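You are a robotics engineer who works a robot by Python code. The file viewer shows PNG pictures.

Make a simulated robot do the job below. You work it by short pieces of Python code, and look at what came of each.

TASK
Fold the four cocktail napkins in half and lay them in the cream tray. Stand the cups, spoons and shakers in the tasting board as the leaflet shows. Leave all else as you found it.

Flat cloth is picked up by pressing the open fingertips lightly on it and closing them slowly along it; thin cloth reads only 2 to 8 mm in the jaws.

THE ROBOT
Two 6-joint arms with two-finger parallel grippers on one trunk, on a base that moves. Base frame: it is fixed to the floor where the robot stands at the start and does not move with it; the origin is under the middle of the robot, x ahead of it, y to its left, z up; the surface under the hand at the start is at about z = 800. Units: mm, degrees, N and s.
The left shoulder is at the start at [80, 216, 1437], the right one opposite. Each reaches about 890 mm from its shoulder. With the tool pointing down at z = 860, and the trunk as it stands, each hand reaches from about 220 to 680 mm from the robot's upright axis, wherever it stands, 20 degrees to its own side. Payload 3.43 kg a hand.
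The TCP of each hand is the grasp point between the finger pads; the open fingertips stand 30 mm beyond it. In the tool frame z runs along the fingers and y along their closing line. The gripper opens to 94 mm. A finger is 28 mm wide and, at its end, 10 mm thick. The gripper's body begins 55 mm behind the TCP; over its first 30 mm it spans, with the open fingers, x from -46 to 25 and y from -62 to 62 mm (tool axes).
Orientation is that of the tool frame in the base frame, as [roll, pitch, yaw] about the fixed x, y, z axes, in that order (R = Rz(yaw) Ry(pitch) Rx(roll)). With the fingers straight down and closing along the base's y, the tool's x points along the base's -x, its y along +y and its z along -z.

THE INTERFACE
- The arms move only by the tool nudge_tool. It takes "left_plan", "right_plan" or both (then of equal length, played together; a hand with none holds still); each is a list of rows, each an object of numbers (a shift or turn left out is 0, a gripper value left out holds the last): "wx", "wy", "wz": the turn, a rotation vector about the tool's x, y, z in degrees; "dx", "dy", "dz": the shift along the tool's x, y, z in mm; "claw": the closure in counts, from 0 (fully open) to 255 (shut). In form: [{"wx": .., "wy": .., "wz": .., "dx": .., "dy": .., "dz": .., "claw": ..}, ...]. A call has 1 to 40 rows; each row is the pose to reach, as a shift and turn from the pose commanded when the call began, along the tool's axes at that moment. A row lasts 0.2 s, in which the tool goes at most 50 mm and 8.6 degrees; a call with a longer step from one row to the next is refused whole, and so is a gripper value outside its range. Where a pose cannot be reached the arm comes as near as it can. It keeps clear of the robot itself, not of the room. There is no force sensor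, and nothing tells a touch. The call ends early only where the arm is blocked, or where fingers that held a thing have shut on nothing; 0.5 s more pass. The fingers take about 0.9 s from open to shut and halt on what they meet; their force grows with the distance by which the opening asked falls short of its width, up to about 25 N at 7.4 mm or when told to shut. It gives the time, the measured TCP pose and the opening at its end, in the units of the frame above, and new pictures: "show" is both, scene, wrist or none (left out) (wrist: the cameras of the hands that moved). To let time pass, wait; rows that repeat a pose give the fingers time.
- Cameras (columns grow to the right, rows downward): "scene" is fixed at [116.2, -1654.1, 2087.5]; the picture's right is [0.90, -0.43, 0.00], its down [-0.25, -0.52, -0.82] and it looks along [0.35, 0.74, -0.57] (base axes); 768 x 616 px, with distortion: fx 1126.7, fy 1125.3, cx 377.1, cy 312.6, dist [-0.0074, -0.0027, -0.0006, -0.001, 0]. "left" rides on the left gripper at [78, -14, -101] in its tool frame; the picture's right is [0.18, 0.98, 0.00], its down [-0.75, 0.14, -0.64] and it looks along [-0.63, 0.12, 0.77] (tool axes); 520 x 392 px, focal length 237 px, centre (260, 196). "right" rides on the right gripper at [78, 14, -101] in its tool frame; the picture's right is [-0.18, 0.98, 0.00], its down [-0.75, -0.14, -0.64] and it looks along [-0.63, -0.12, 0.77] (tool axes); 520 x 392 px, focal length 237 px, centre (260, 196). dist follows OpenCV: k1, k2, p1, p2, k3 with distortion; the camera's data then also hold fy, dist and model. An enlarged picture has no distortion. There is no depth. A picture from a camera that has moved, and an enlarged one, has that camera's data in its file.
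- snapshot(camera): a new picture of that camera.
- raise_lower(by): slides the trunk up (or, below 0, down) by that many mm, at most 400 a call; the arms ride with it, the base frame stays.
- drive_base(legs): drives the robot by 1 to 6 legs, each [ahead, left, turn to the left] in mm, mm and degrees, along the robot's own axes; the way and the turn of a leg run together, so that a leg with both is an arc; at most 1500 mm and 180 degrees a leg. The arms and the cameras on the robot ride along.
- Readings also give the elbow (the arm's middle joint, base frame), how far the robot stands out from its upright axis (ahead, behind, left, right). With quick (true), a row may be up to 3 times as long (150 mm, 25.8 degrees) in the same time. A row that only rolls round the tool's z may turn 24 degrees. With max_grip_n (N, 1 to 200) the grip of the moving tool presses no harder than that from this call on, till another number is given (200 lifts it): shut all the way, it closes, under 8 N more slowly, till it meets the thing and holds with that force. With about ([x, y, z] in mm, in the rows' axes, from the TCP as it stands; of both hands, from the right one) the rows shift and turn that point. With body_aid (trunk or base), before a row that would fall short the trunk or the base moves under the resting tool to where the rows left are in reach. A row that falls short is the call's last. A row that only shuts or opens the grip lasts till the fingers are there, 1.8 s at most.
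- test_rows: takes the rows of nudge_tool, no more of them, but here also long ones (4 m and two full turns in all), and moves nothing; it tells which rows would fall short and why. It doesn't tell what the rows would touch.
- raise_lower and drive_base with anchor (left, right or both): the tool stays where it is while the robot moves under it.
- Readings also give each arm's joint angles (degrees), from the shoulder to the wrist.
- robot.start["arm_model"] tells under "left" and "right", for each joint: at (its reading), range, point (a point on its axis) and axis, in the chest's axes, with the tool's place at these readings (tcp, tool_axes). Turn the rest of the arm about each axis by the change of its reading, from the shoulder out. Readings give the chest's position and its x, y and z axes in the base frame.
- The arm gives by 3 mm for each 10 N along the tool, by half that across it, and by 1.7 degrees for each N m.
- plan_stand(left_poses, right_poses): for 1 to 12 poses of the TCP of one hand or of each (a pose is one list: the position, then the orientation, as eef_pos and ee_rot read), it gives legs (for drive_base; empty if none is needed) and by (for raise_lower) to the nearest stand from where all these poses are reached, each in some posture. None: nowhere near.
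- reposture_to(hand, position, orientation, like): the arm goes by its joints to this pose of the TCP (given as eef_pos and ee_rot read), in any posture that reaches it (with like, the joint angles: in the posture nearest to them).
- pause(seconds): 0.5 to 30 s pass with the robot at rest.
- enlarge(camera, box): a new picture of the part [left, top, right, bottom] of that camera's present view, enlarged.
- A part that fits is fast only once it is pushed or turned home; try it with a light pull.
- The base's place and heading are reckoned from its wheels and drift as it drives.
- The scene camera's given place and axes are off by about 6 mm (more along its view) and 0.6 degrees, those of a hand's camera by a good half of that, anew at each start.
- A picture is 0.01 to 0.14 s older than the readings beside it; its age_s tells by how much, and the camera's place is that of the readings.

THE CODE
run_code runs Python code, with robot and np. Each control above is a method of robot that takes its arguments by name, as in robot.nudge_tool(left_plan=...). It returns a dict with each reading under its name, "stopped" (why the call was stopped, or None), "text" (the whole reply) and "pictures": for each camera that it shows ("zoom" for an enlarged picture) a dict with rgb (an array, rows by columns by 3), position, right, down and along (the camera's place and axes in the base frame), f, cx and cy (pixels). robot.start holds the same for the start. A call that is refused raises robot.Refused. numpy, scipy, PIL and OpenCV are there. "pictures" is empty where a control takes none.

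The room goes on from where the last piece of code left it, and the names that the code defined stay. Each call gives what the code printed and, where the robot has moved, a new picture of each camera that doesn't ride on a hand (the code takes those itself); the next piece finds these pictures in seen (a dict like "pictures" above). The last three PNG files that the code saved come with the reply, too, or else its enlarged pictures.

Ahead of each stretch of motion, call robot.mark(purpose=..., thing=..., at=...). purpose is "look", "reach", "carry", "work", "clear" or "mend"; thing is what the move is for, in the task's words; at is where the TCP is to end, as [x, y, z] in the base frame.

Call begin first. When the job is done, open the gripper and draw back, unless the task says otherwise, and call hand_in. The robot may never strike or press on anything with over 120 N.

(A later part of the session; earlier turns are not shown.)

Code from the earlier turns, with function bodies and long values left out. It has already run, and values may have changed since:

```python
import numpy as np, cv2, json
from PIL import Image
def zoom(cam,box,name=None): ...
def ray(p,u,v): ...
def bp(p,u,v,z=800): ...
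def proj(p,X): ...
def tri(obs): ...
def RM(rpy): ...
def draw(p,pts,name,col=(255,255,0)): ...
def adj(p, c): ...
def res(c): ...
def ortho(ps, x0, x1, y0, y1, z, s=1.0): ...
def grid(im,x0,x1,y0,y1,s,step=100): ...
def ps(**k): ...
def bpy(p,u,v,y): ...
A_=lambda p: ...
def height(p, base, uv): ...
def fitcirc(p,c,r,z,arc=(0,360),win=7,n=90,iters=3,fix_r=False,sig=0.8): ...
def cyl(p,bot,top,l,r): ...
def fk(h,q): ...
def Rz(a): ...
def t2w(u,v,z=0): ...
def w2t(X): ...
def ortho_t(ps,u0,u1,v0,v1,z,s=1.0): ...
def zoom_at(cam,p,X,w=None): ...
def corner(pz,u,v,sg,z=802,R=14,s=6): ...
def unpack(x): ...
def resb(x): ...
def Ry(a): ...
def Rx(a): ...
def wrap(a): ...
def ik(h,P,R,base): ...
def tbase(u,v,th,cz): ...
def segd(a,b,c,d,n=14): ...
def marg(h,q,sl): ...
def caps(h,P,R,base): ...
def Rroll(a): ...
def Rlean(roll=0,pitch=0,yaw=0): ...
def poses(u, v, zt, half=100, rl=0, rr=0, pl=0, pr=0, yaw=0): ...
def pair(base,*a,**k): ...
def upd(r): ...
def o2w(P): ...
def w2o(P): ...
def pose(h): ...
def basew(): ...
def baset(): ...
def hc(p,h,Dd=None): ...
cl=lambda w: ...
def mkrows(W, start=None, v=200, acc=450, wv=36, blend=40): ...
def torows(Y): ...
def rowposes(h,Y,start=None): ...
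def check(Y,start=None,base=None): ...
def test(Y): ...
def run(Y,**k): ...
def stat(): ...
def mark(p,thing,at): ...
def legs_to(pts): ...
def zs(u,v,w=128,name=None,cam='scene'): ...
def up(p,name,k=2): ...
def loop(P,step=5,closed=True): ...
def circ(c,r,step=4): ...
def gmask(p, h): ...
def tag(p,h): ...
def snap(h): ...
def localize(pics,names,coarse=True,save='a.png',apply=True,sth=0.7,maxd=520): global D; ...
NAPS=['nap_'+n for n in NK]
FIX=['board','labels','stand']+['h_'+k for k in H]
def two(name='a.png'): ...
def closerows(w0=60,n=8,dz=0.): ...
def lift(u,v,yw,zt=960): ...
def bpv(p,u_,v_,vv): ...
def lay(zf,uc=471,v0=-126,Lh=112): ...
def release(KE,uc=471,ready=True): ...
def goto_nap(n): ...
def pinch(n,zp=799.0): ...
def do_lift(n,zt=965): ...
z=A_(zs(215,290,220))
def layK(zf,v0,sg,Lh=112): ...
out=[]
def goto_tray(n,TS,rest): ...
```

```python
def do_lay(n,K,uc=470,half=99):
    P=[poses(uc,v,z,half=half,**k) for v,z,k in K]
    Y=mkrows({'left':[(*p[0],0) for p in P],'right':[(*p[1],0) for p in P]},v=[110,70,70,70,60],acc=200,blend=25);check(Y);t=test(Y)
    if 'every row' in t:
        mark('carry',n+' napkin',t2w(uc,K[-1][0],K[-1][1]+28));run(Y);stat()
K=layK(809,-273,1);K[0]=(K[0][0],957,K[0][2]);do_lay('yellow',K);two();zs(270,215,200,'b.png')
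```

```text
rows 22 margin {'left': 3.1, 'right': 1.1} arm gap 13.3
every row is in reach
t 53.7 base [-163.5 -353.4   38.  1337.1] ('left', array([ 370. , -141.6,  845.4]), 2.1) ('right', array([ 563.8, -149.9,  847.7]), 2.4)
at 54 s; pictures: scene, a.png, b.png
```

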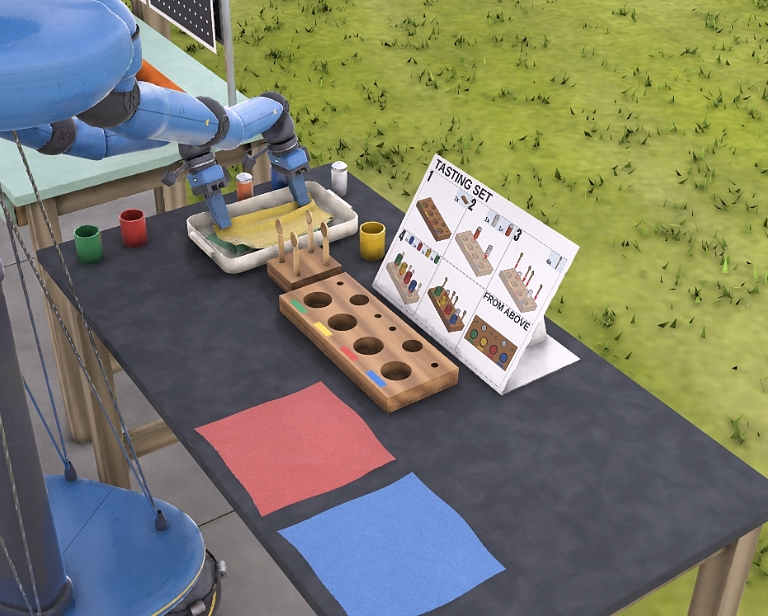

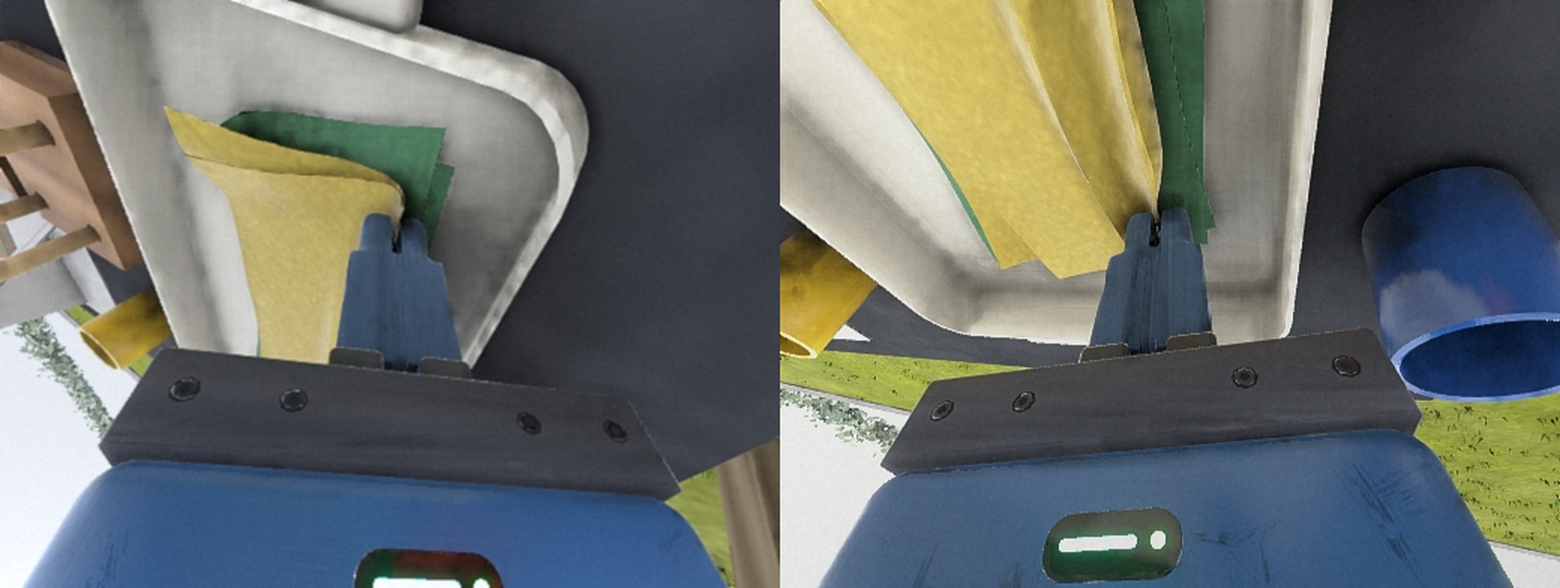

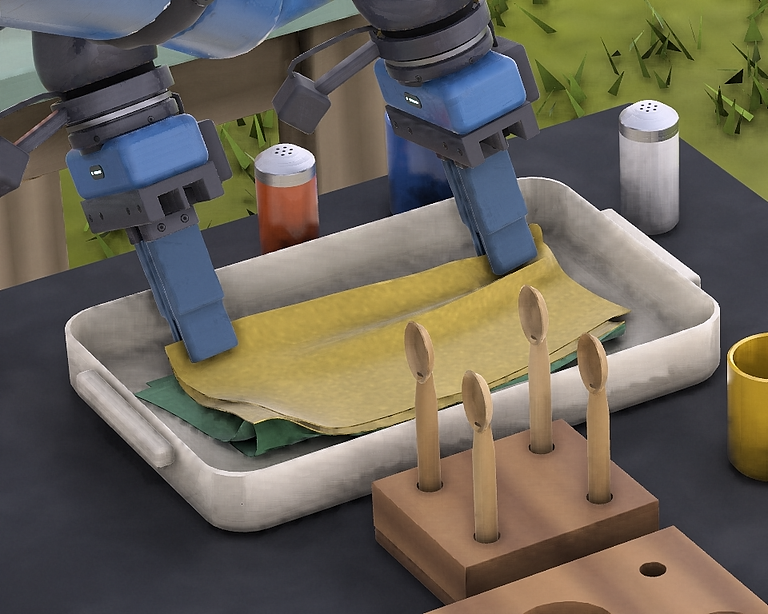

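```python
def release(n,KE,sg,uc=470,ready=True):
    v,z,k=KE;b=baset();k2=dict(k)
    if sg>0: k2.update(pr=14,rr=6,rl=20)
    K=[(poses(uc,v+sg*10,z+3,half=99,**k),26),(poses(uc,v+sg*15,z+45,half=99,**k2),30)]
    if ready: K.append((poses(b[0]+595,b[1]+175,ready if ready>1 else 890,yaw=-1.4),60))
    Y=mkrows({'left':[(*p[0],w) for p,w in K],'right':[(*p[1],w) for p,w in K]},v=[25,80,150][:len(K)],acc=300,blend=[3,20,20][:len(K)])
    check(Y);t=test(Y)
    if 'every row' in t:
        mark('clear',n+' napkin',(K[-1][0][0][0]+K[-1][0][1][0])/2);run(Y);stat()
def traylook(z=815):
    two();p=A_(zs(270,222,180,'b.png'))
    Image.fromarray(np.hstack([grid(ortho_t([q],280,660,-330,-70,z,2),280,660,-330,-70,2,50) for q in(hc(robot.snapshot(camera='left')['pictures']['left'],'left'),hc(robot.snapshot(camera='right')['pictures']['right'],'right'),p)])).save('c.png')
release('yellow',K[-1],1);traylook()
```

```text
rows 9 margin {'left': 4.6, 'right': 0.5} arm gap 18.5
every row is in reach
t 56.3 base [-163.4 -353.5   38.  1337.1] ('left', array([ 330.6, -176.5,  919.1]), 60.5) ('right', array([ 531.7, -181.4,  919.7]), 60.6)
at 56 s; pictures: scene, a.png, b.png, c.png
```

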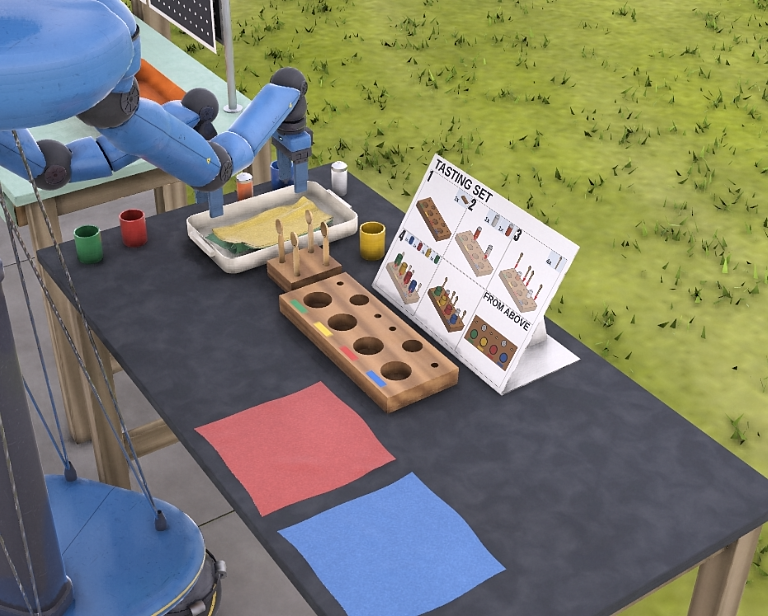

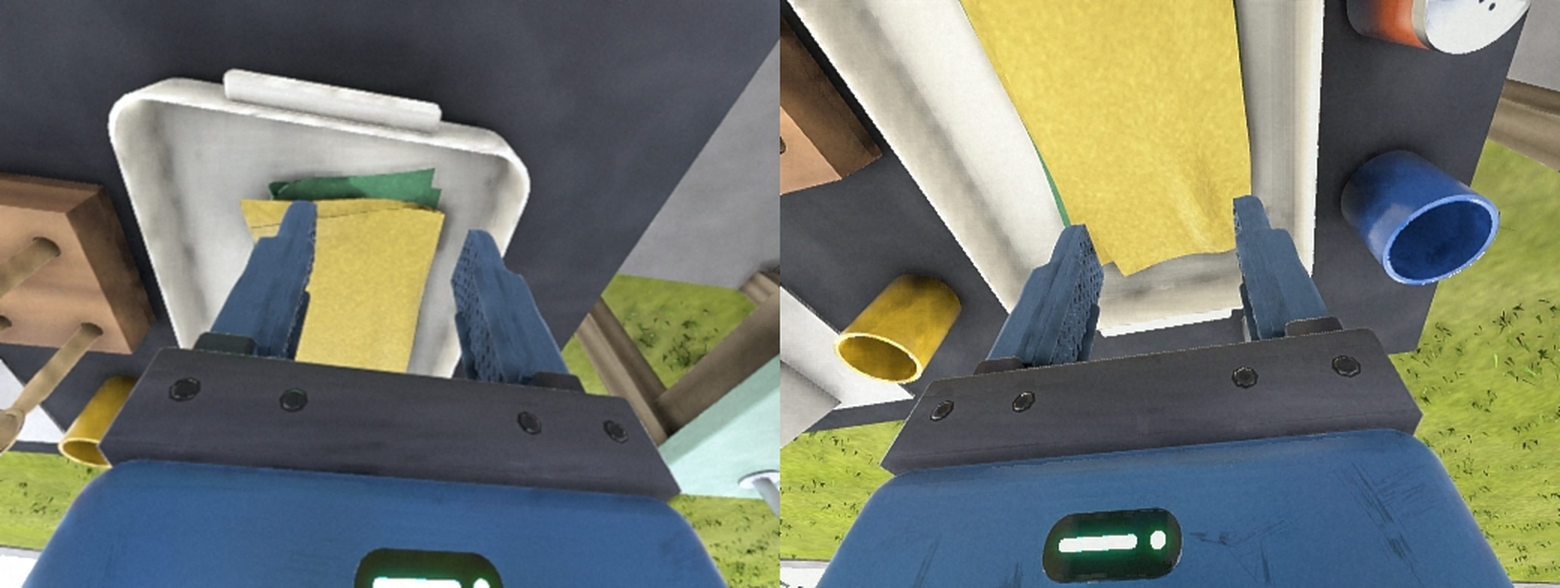

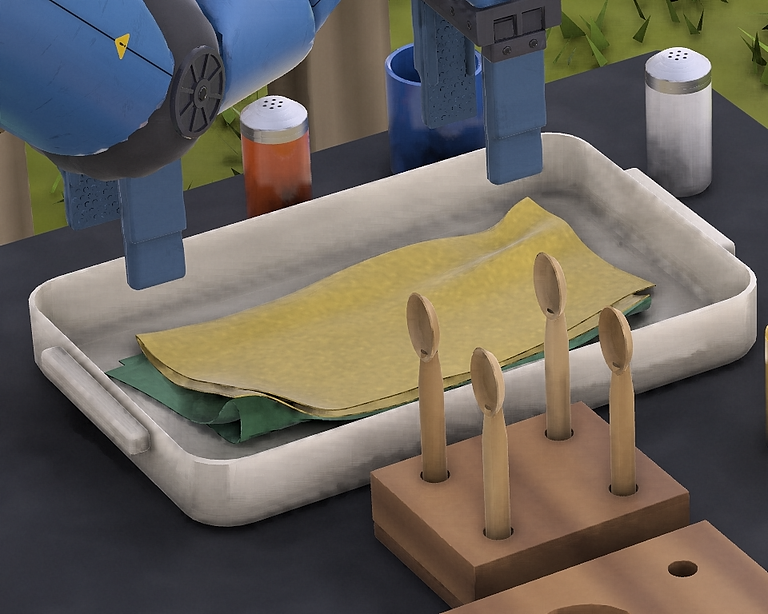

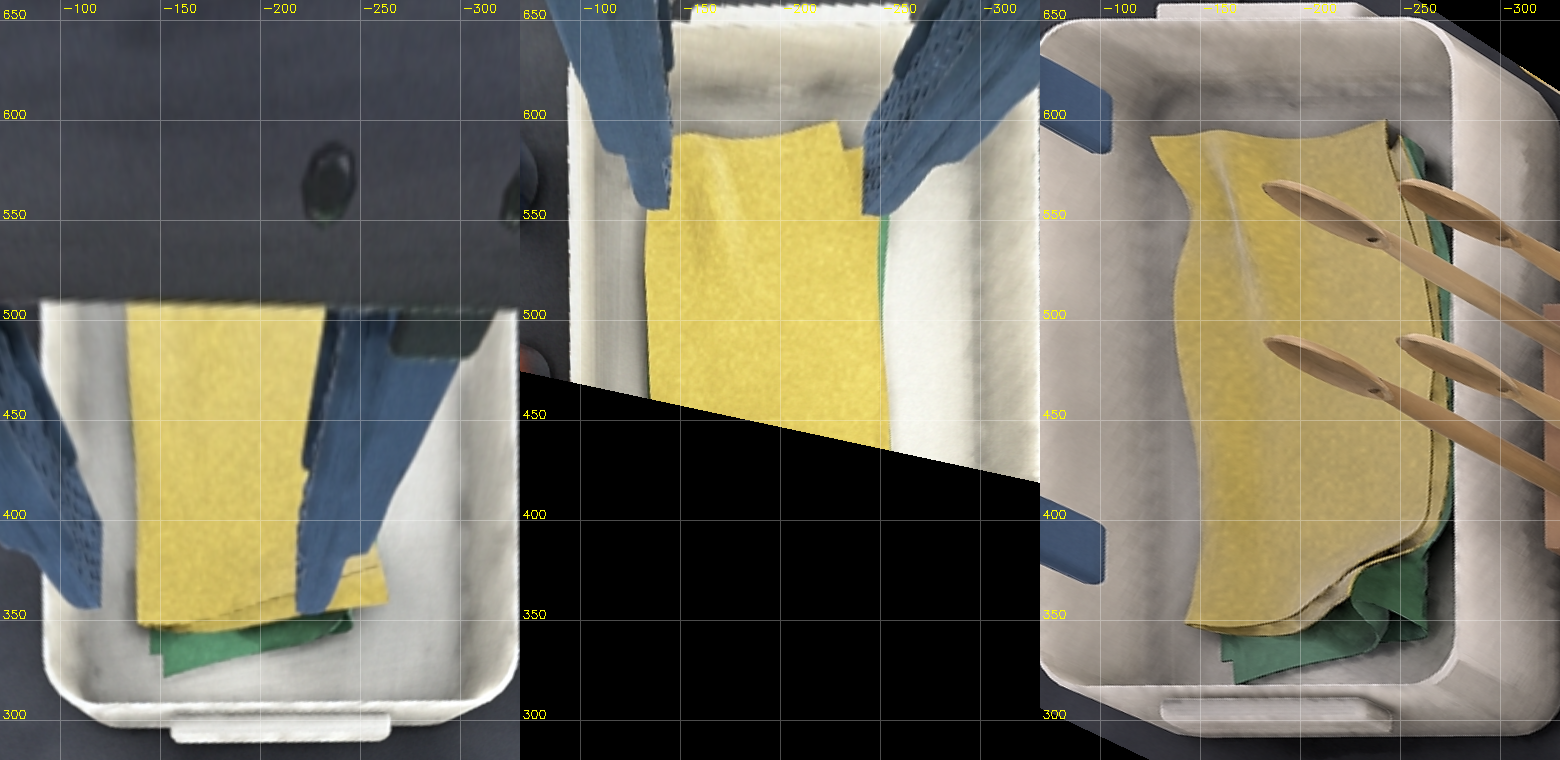

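```python
pl,pr=snap('left'),snap('right');localize([pl,pr],NAPS[2:]+FIX,apply=False,save=None)
p=A_(zs(270,222,180))
Image.fromarray(np.hstack([grid(ortho_t([q],280,660,-340,-70,835,2),280,660,-340,-70,2,50) for q in(hc(robot.snapshot(camera='left')['pictures']['left'],'left'),hc(robot.snapshot(camera='right')['pictures']['right'],'right'),p)])).save('c.png')
za=zs(315,222,70,'a.png');zb=zoom('right',[170,130,290,220],'b.png')
```

```text
fix (u,v,deg) [2.1, -1.17, -0.55] pts [20, 13] med px 0.2
at 56 s; pictures: c.png, a.png, b.png
```

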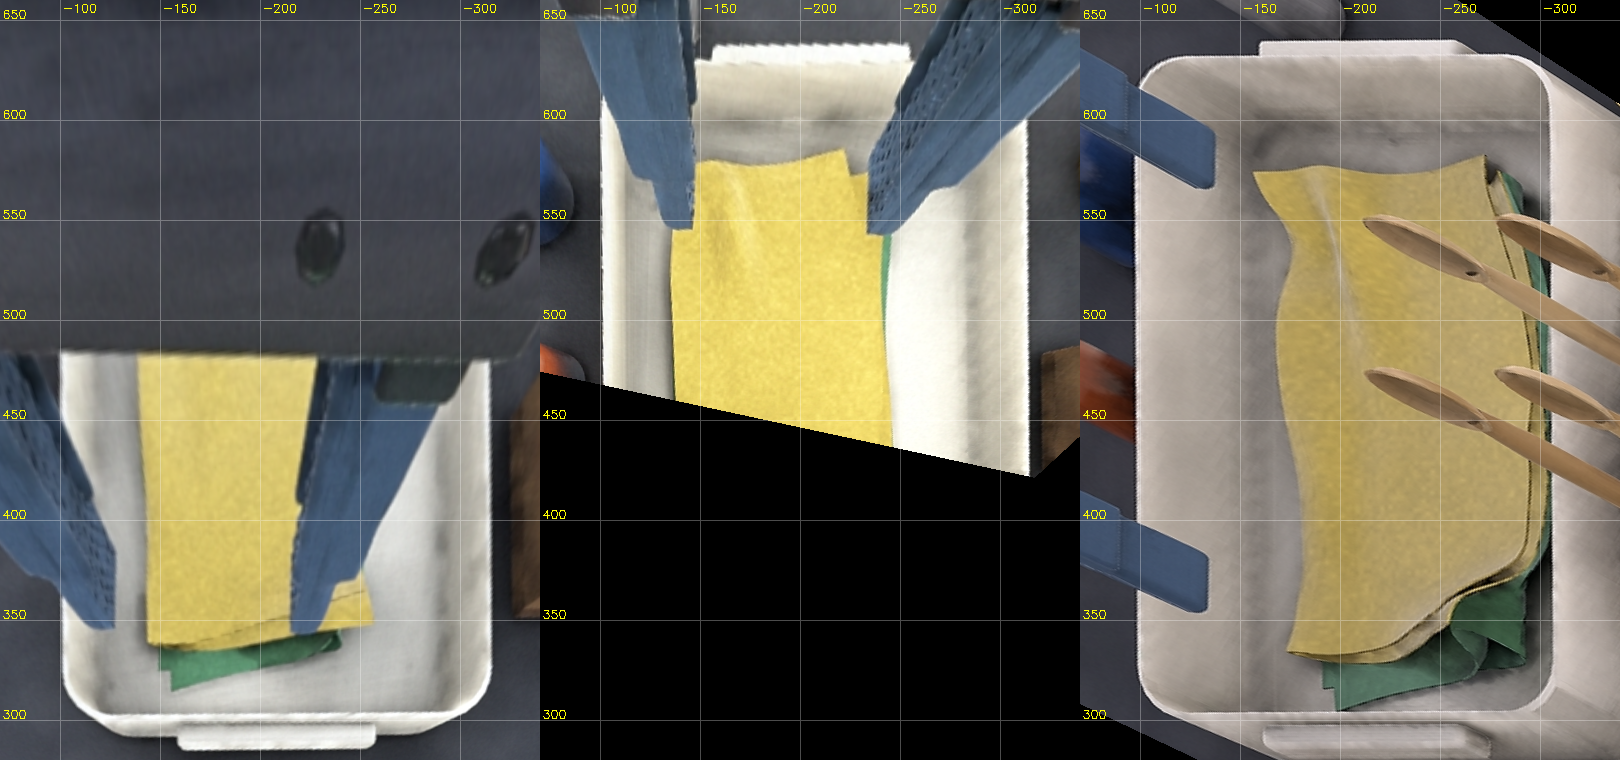

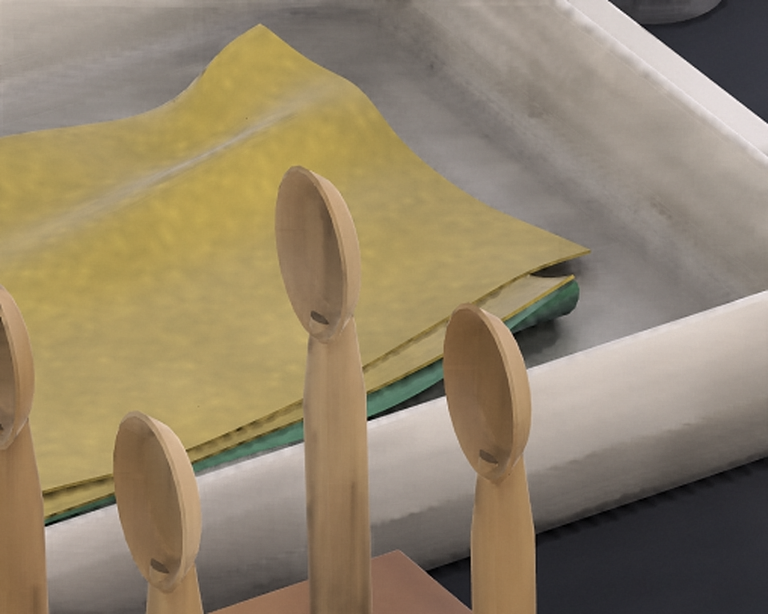

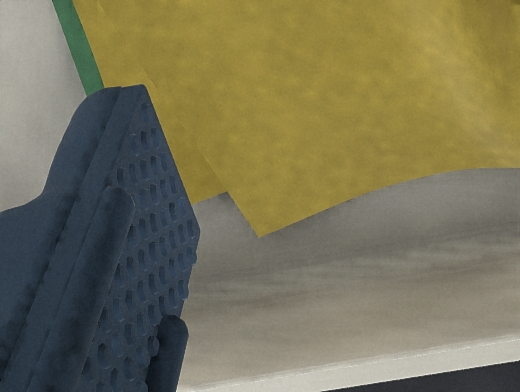

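```python
goto_nap('red')
```

```text
t 61.9 base [ -431.6 -1023.1    38.2  1337.1] ('left', array([  62.1, -844.9,  919.1]), 60.5) ('right', array([ 262.9, -849.2,  919.4]), 60.6)
fix (u,v,deg) [-2.53, 1.44, -0.13] pts [91, 265] med px 0.27
t 61.9 base [ -434.6 -1020.2    38.   1337.1] ('left', array([  59.6, -843.2,  919.1]), 60.5) ('right', array([ 260.3, -848. ,  919.4]), 60.6)
at 62 s; pictures: scene, a.png
```

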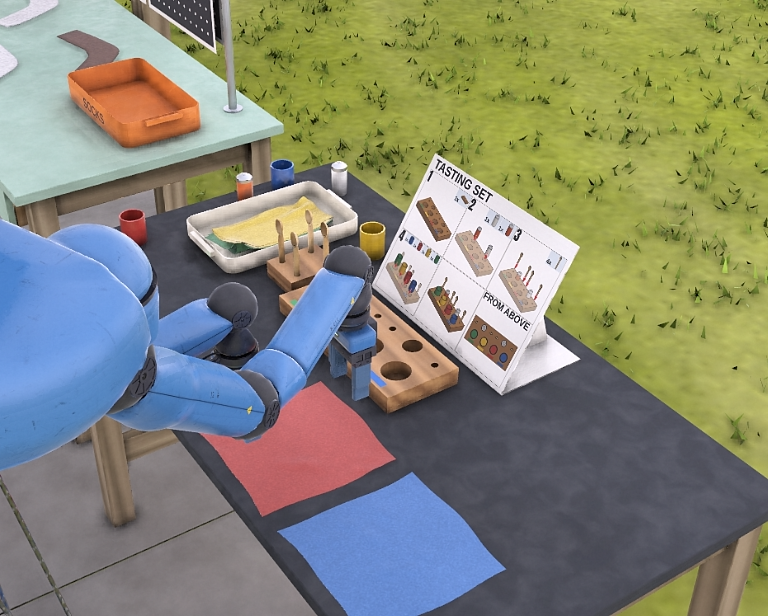

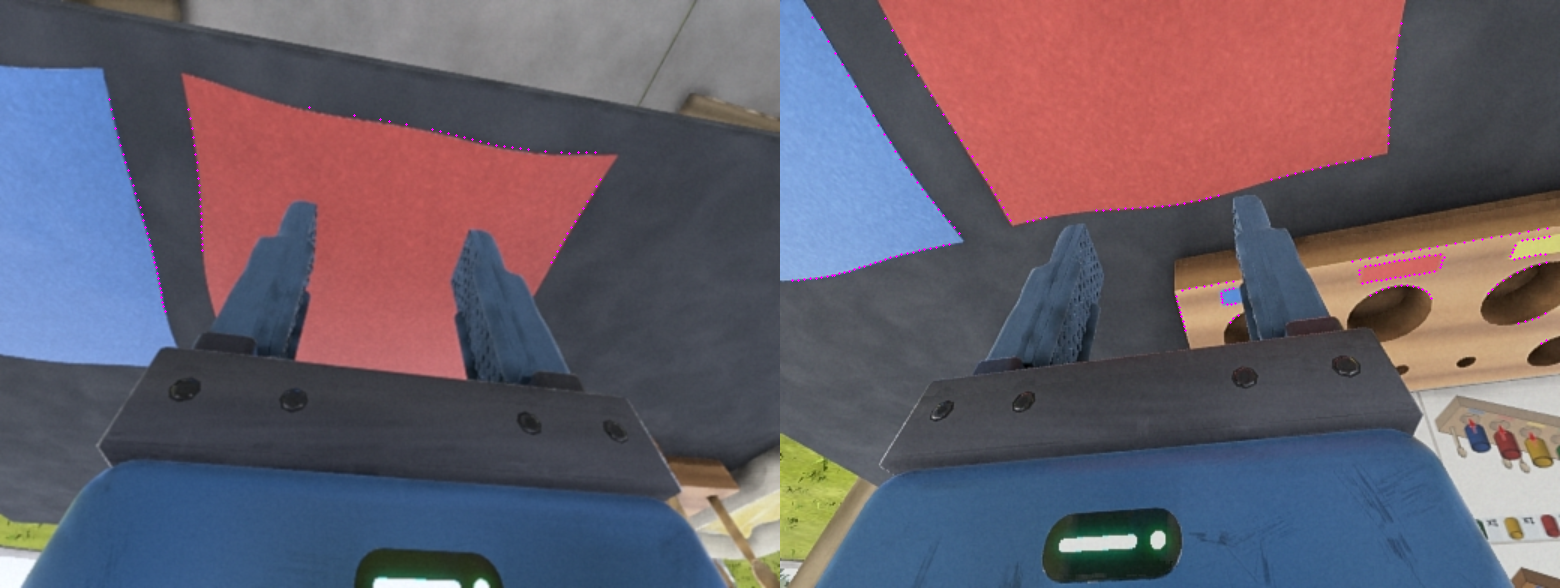

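```python
pinch('red');two();zs(300,440,230,'b.png')
```

```text
rows 6 margin {'left': 10.7, 'right': 9.0} arm gap 19.3
t 63.9 base [ -435.7 -1022.2    38.   1337.1] ('left', array([  60.1, -837.1,  832. ]), 60.5) ('right', array([ 259.4, -840.9,  831.1]), 59.3)
t 69.1 base [ -435.  -1022.1    38.   1337.1] ('left', array([  60.8, -838.1,  832. ]), 2.1) ('right', array([ 259.6, -840.9,  831.1]), 2.1)
at 69 s; pictures: scene, a.png, b.png
```

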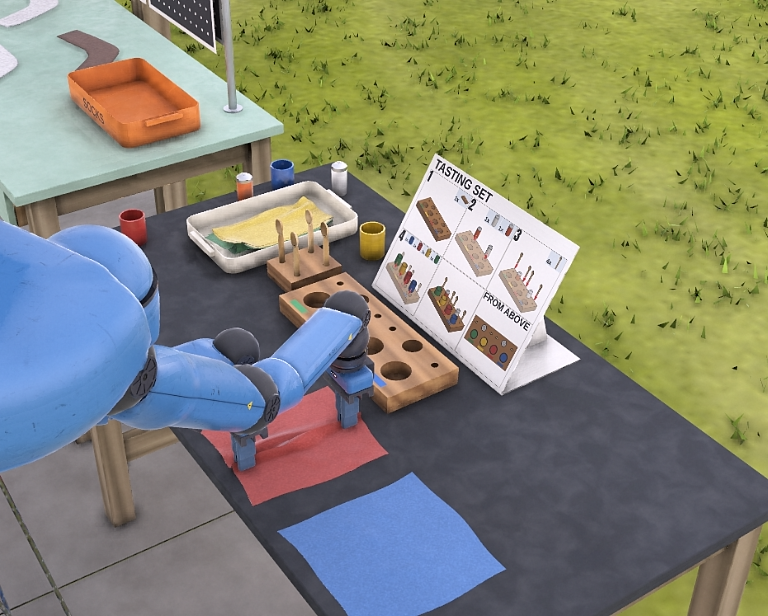

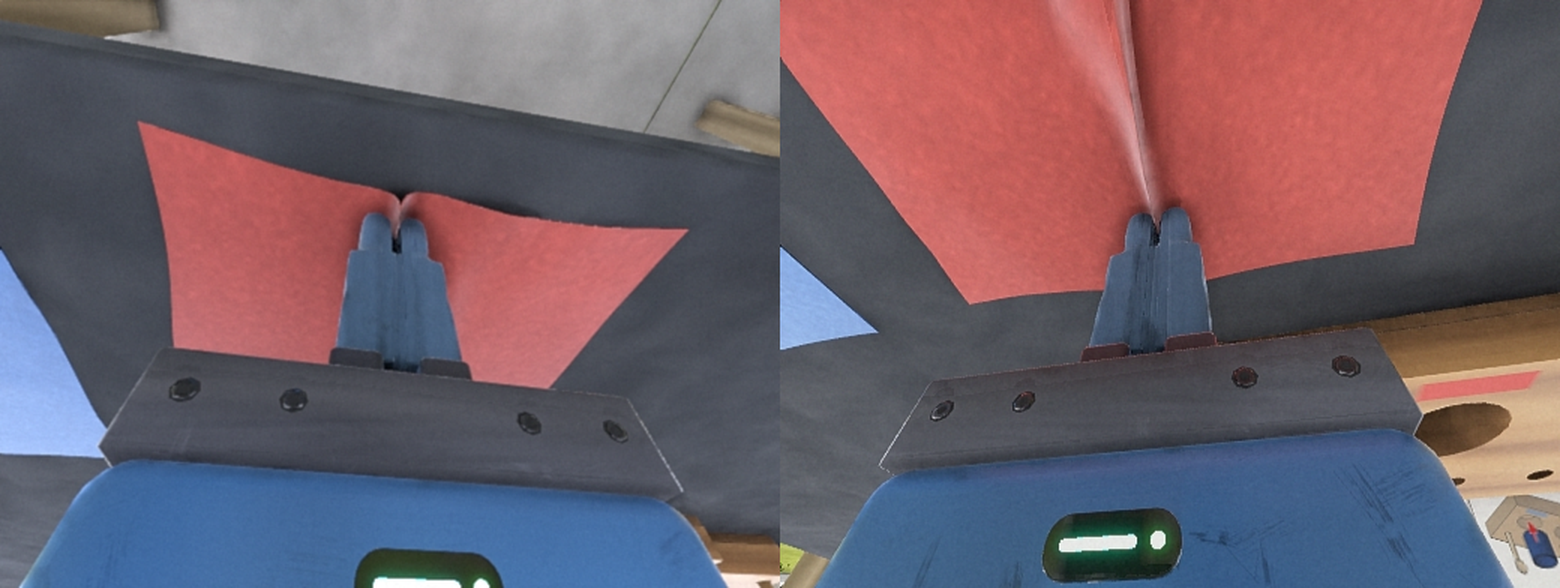

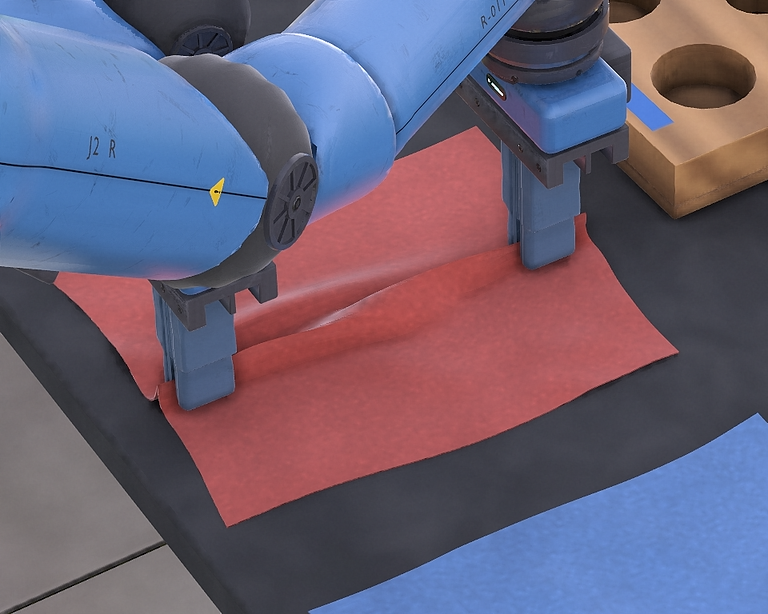

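```python
do_lift('red',970);two();zs(295,385,230,'b.png')
```

```text
rows 10 margin {'left': 2.1, 'right': 6.5} arm gap 20.1
every row is in reach
t 71.5 base [ -434.2 -1021.5    38.   1337.1] ('left', array([  70.5, -818.6,  997.3]), 2.1) ('right', array([ 267.1, -826.9,  998.9]), 2.1)
at 72 s; pictures: scene, a.png, b.png
```

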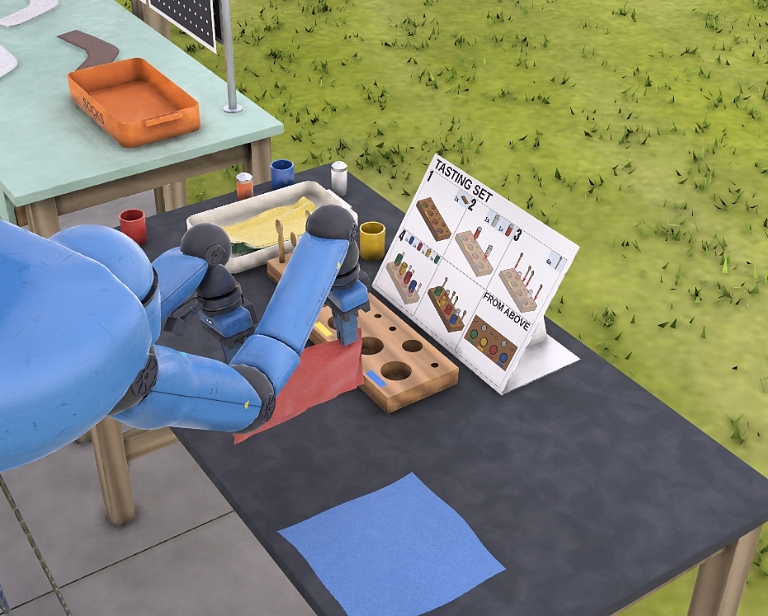

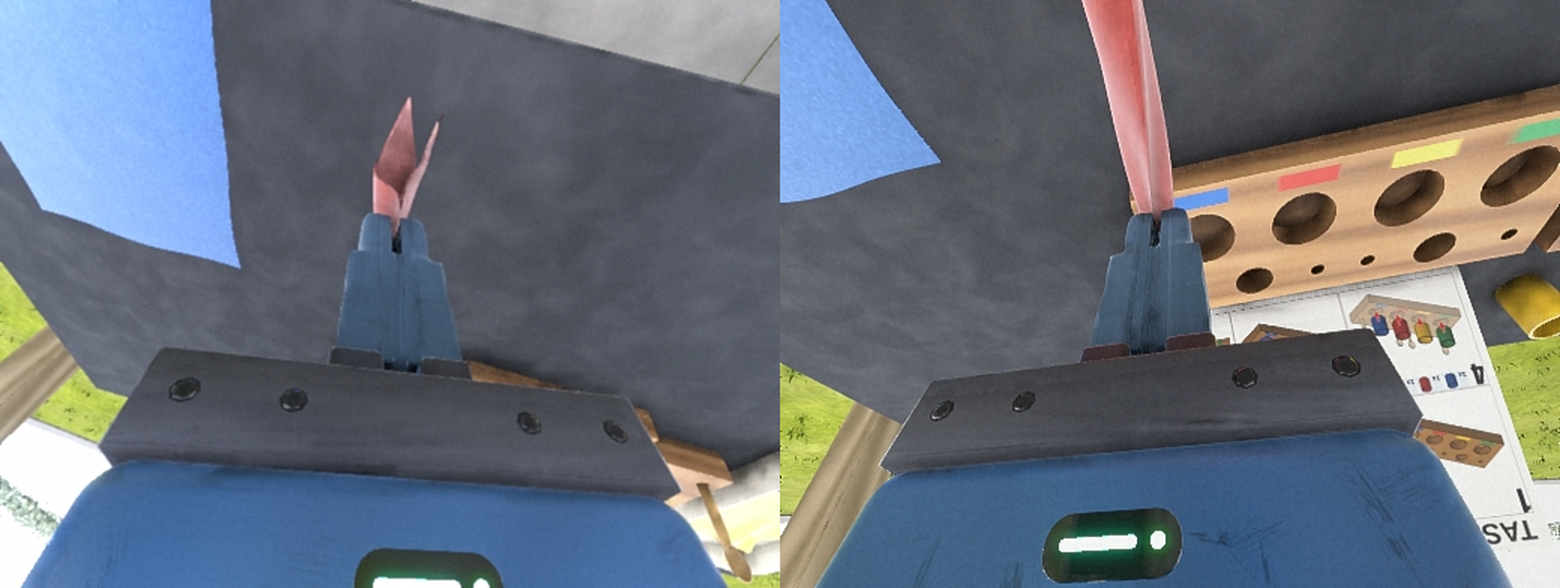

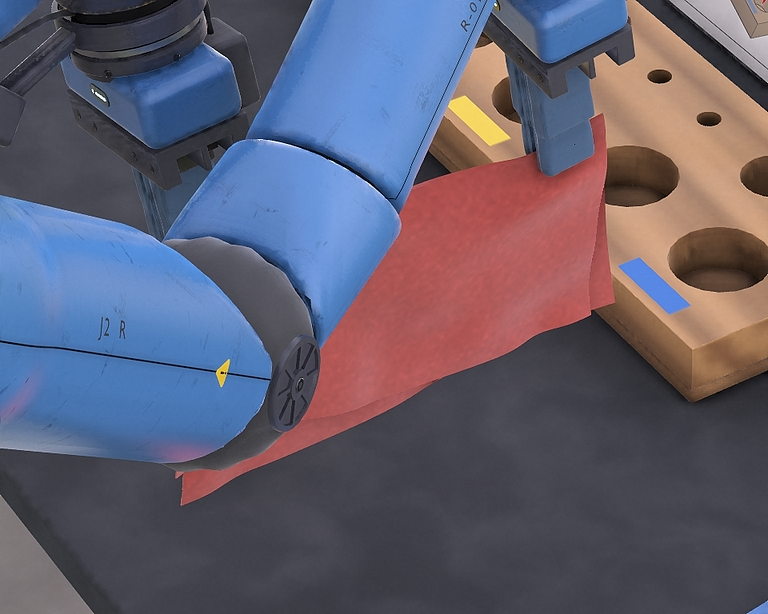

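```python
goto_tray('red',(-168,-368,38),['blue']);zs(255,190,200,'b.png')
```

```text
t 79.5 base [-163.7 -371.8   37.7 1337.1] ('left', array([ 342.3, -171.9,  997.7]), 2.1) ('right', array([ 539.1, -181.2,  998.9]), 2.1)
fix (u,v,deg) [-2.0, -2.56, -0.07] pts [157, 18] med px 0.39
t 79.5 base [-165.9 -373.6   37.6 1337.1] ('left', array([ 340.3, -174.4,  997.7]), 2.1) ('right', array([ 537.1, -183.9,  998.9]), 2.1)
at 80 s; pictures: scene, a.png, b.png
```

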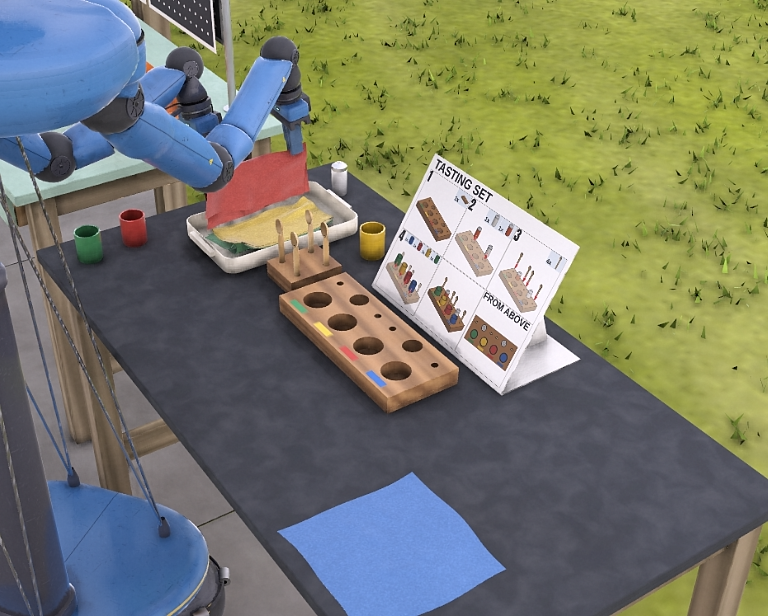

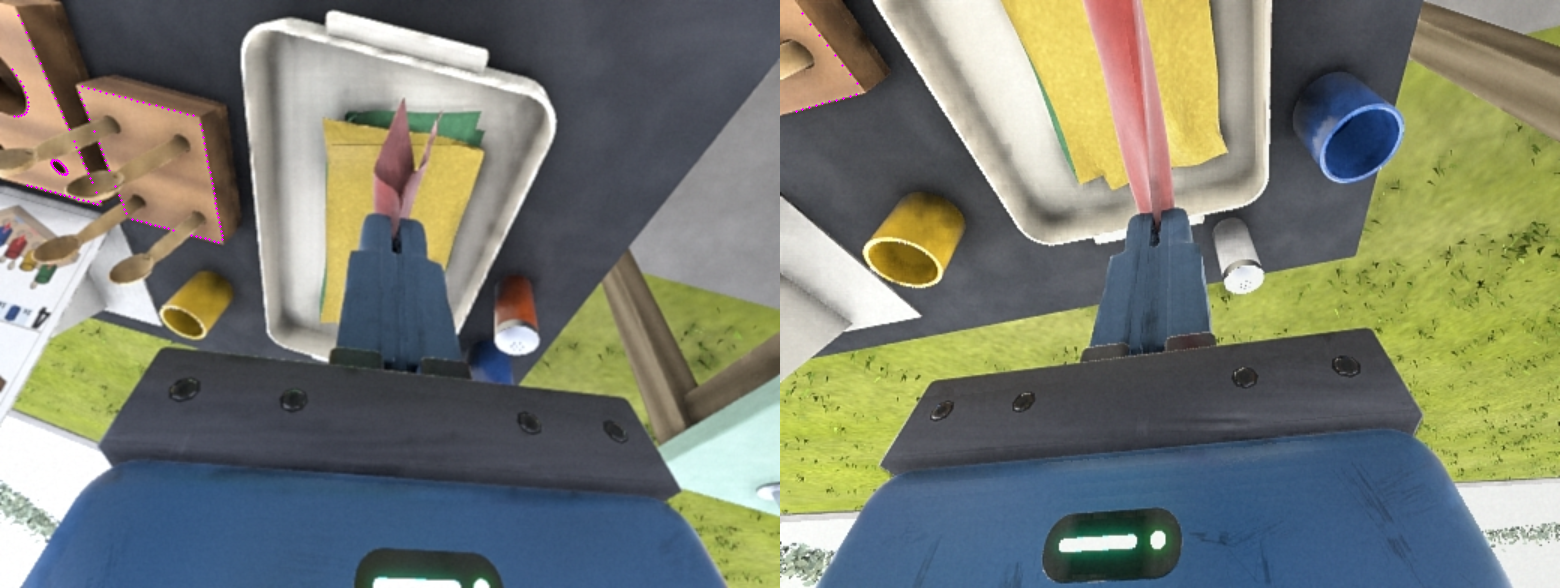

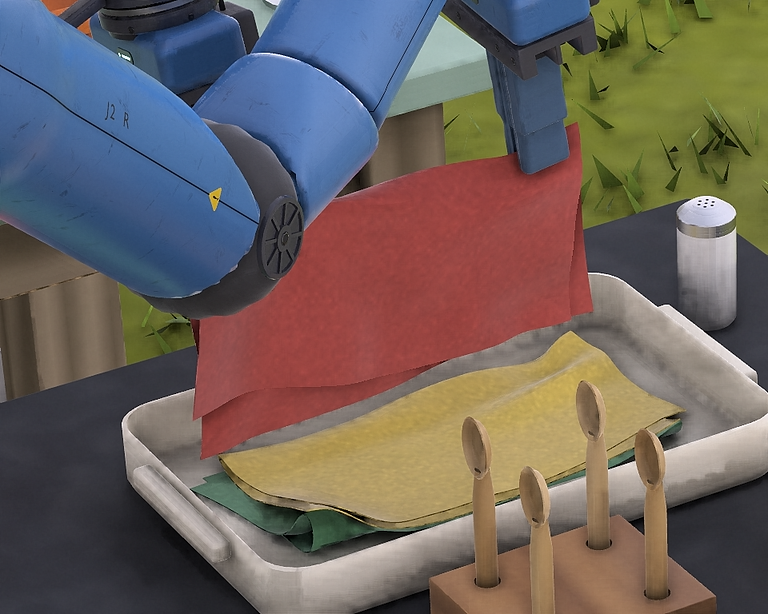

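```python
za=A_(zs(225,210,70,'a.png'));zl=hc(zoom('left',[215,45,335,135],'b.png'),'left');zb=A_(zs(290,185,70,'c.png'))
```

```text
at 80 s; pictures: a.png, b.png, c.png
```

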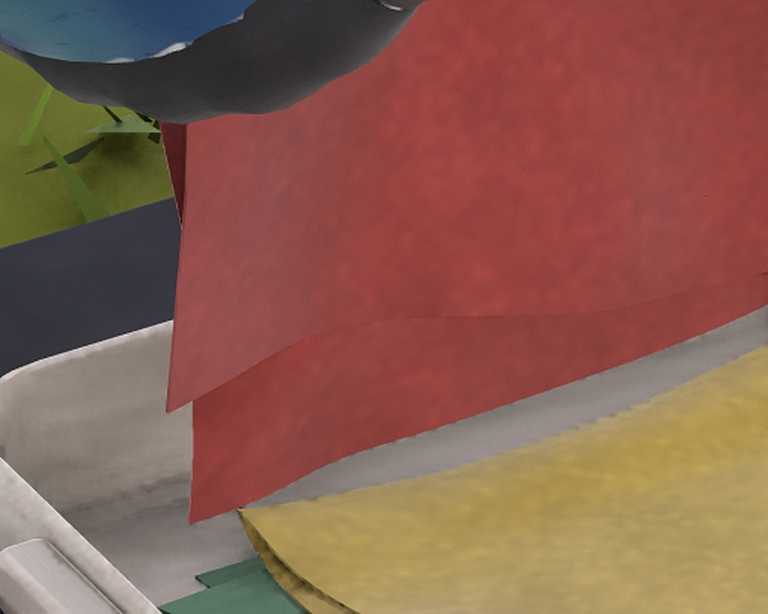

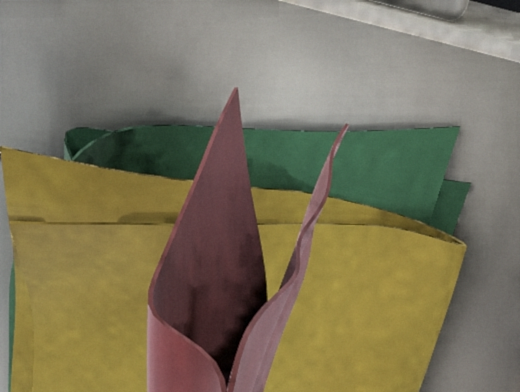

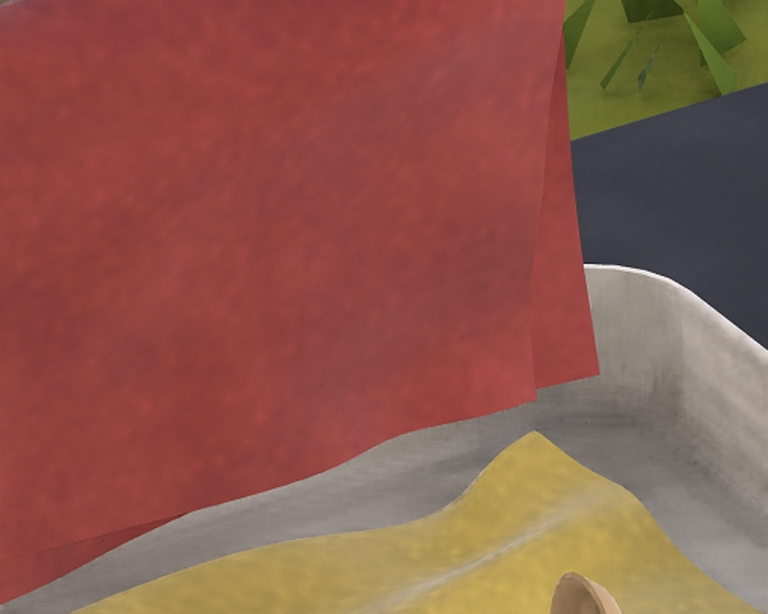

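```python
for a,b in[((167,412),(236,87)),((190,523),(347,124))]:
    X,e=tri([(za,*a),(zl,*b)]);print(w2t(X),np.round(e,1))
print(bpv(zb,535,400,-184),bpv(zb,599,374,-180),bpv(za,430,317,-188),bpv(za,430,432,-175))
```

```text
[ 311.2 -196.9  876.3] [0.3 0.3]
[ 323.2 -175.6  836.8] [0.2 0.2]
[ 559.2 -184.   859.1] [ 576.7 -180.   858. ] [ 372.1 -188.   874.1] [ 376.3 -175.   840.3]
at 80 s; pictures: none, as the robot has not moved
```

```python
def tipP(u,v,z,roll,pitch,yaw=0):
    R=Rlean(roll,pitch,yaw);return t2w(u,v,z)-30*R[:,2],R
uL,uR=372,569
WL=[(*tipP(uL,-291,968,13,7),0),(*tipP(uL,-291,944,13,6),0),(*tipP(uL,-274,929,14,6),0)]
WR=[(*tipP(uR,-289,964,-4,15),0),(*tipP(uR,-289,944,-3,14),0),(*tipP(uR,-284,932,-2,13),0)]
Y=mkrows({'left':WL,'right':WR},v=[100,50,35],acc=160,blend=[15,8,8]);check(Y);t=test(Y)
if 'every row' in t:
    mark('carry','red napkin',t2w(470,-280,960));run(Y);stat();two();zs(270,215,200,'b.png')
```

```text
rows 13 margin {'left': 2.4, 'right': 6.4} arm gap 15.0
every row is in reach
t 83.0 base [-165.2 -373.3   37.6 1337.1] ('left', array([ 369.1, -266.5,  957.6]), 2.1) ('right', array([ 562.8, -284.9,  960.9]), 2.1)
at 83 s; pictures: scene, a.png, b.png
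```

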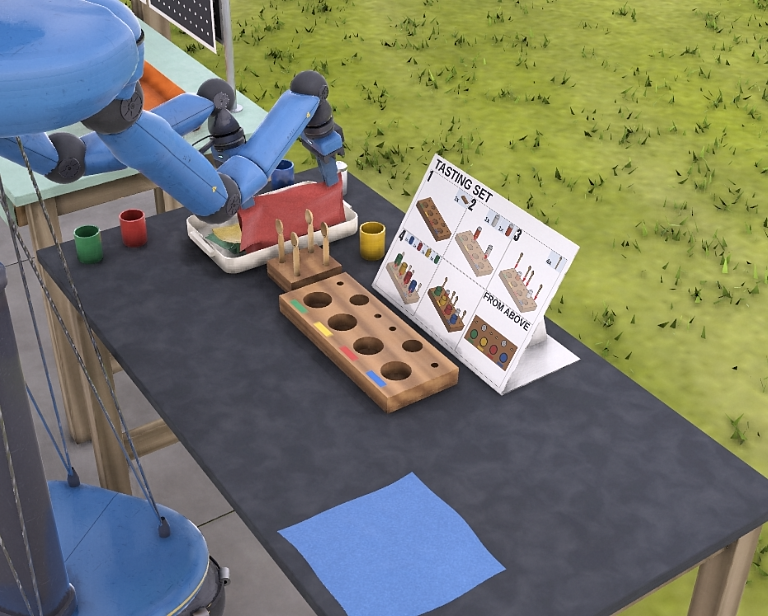

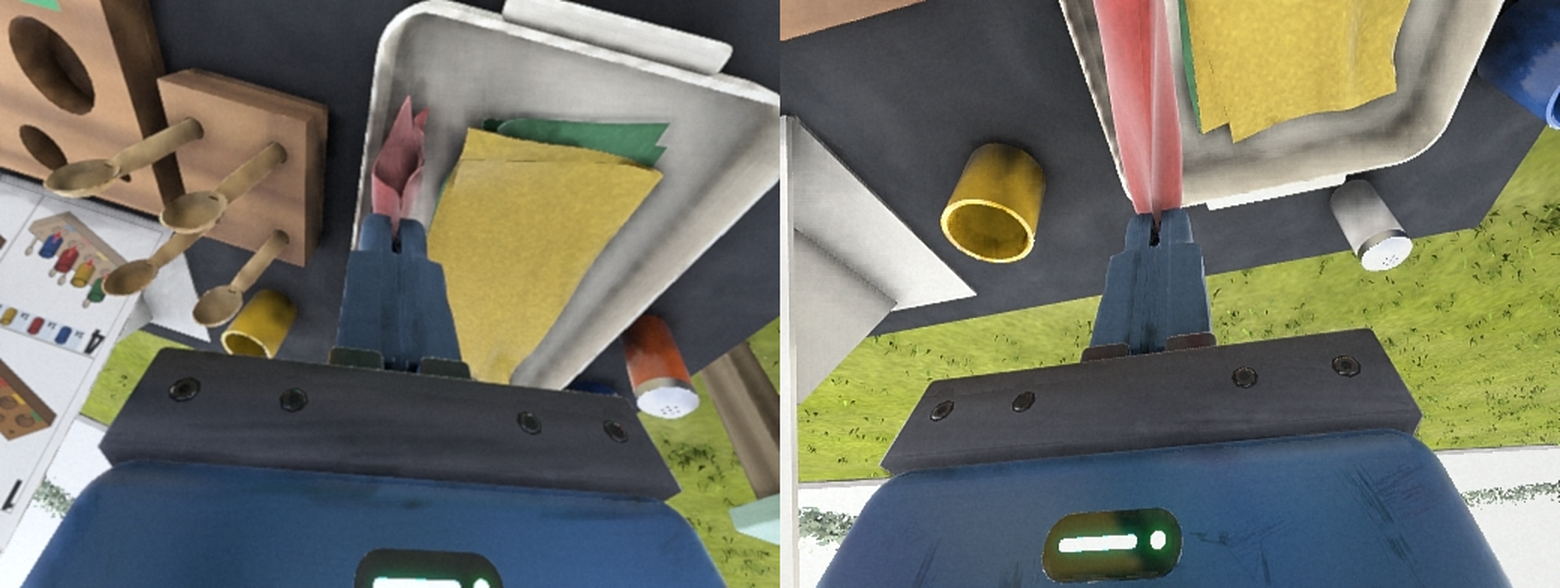

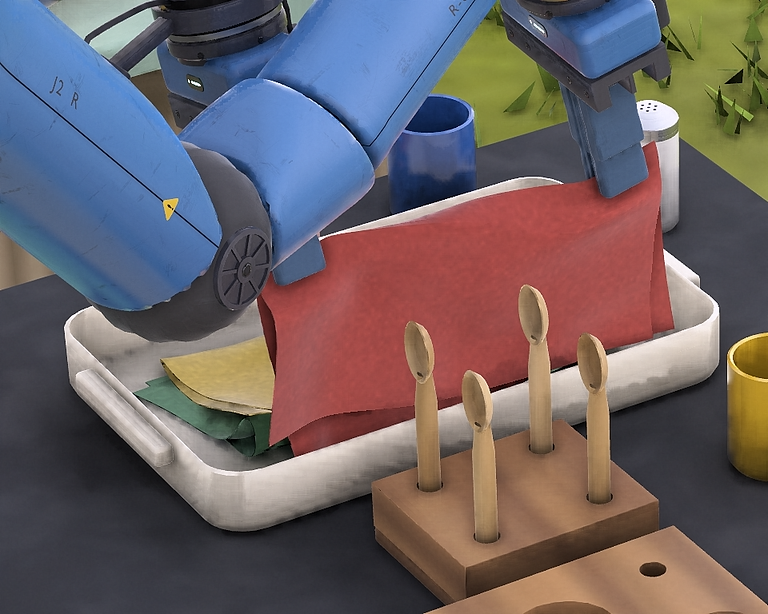

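```python
zl=hc(zoom('left',[215,45,335,135],'a.png'),'left');za=A_(zs(250,235,60,'b.png'))
```

```text
at 83 s; pictures: a.png, b.png
```

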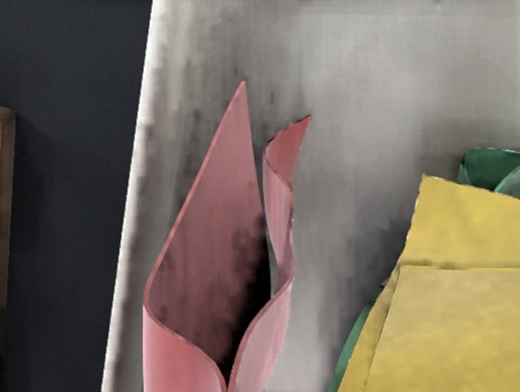

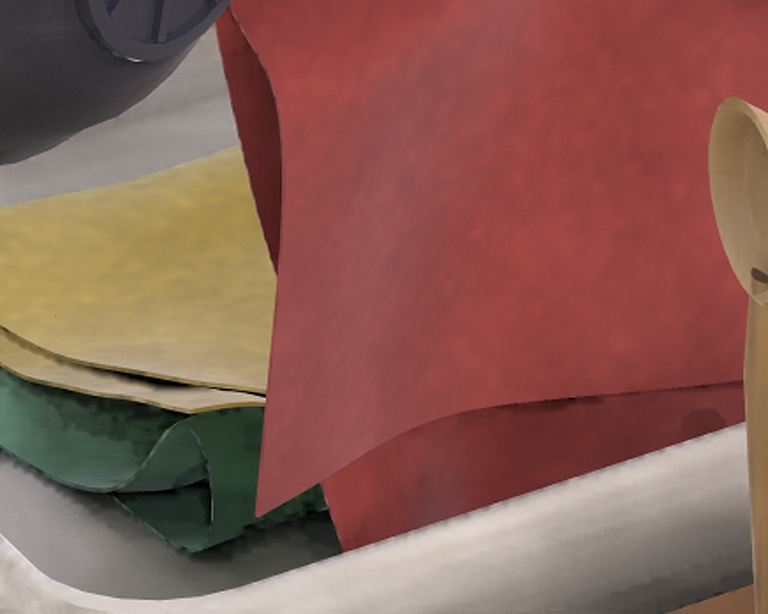

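```python
print(w2t(bp(zl,310,116,805)),[w2t(bp(zl,265,150,z)) for z in(812,820)],w2t(bp(zl,292,200,845)),w2t(bp(zl,424,176,822)),w2t(bp(zl,340,385,812)))
X,e=tri([(za,257,516),(zl,243,81)]);print(w2t(X),e)
print('wall',w2t(bp(zl,160,20,835)),w2t(bp(zl,115,380,835)))
```

```text
[ 353. -283.  805.] [array([ 360.1, -290.2,  812. ]), array([ 357.4, -289.2,  820. ])] [ 356.5 -278.6  845. ] [ 352.9 -255.5  822. ] [ 408.7 -258.7  812. ]
[ 340.4 -293.6  838.2] [np.float64(0.21577804715734228), np.float64(0.215778047157537)]
wall [ 335.4 -312.   835. ] [ 412.2 -310.6  835. ]
at 83 s; pictures: none, as the robot has not moved
```

```python
def duo(vl,zl_,vr,zr,rl,rr,pl=6,pr=12,uc=470.5,L=197):
    du=np.sqrt(L**2-(vl-vr)**2-(zl_-zr)**2)/2
    return (*tipP(uc-du,vl,zl_,rl,pl),0),(*tipP(uc+du,vr,zr,rr,pr),0)
KK=[duo(-241,930,-278,930,17,-1,pr=13),duo(-252,912,-274,916,17,0,pr=13),duo(-260,896,-264,903,18,1)]
Y=mkrows({'left':[k[0] for k in KK],'right':[k[1] for k in KK]},v=[45,40,35],acc=160,blend=[3,8,8]);check(Y);t=test(Y)
if 'every row' in t:
    mark('carry','red napkin',t2w(470,-260,930));run(Y);stat();two();zs(270,215,200,'b.png');zl=hc(zoom('left',[190,30,350,150],'c.png'),'left')
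```

```text
rows 10 margin {'left': 14.7, 'right': 11.4} arm gap 35.9
every row is in reach
t 85.7 base [-165.2 -373.1   37.6 1337.1] ('left', array([ 369.2, -250.8,  924.7]), 2.1) ('right', array([ 562.7, -263.3,  932. ]), 2.1)
at 86 s; pictures: scene, a.png, b.png, c.png
```

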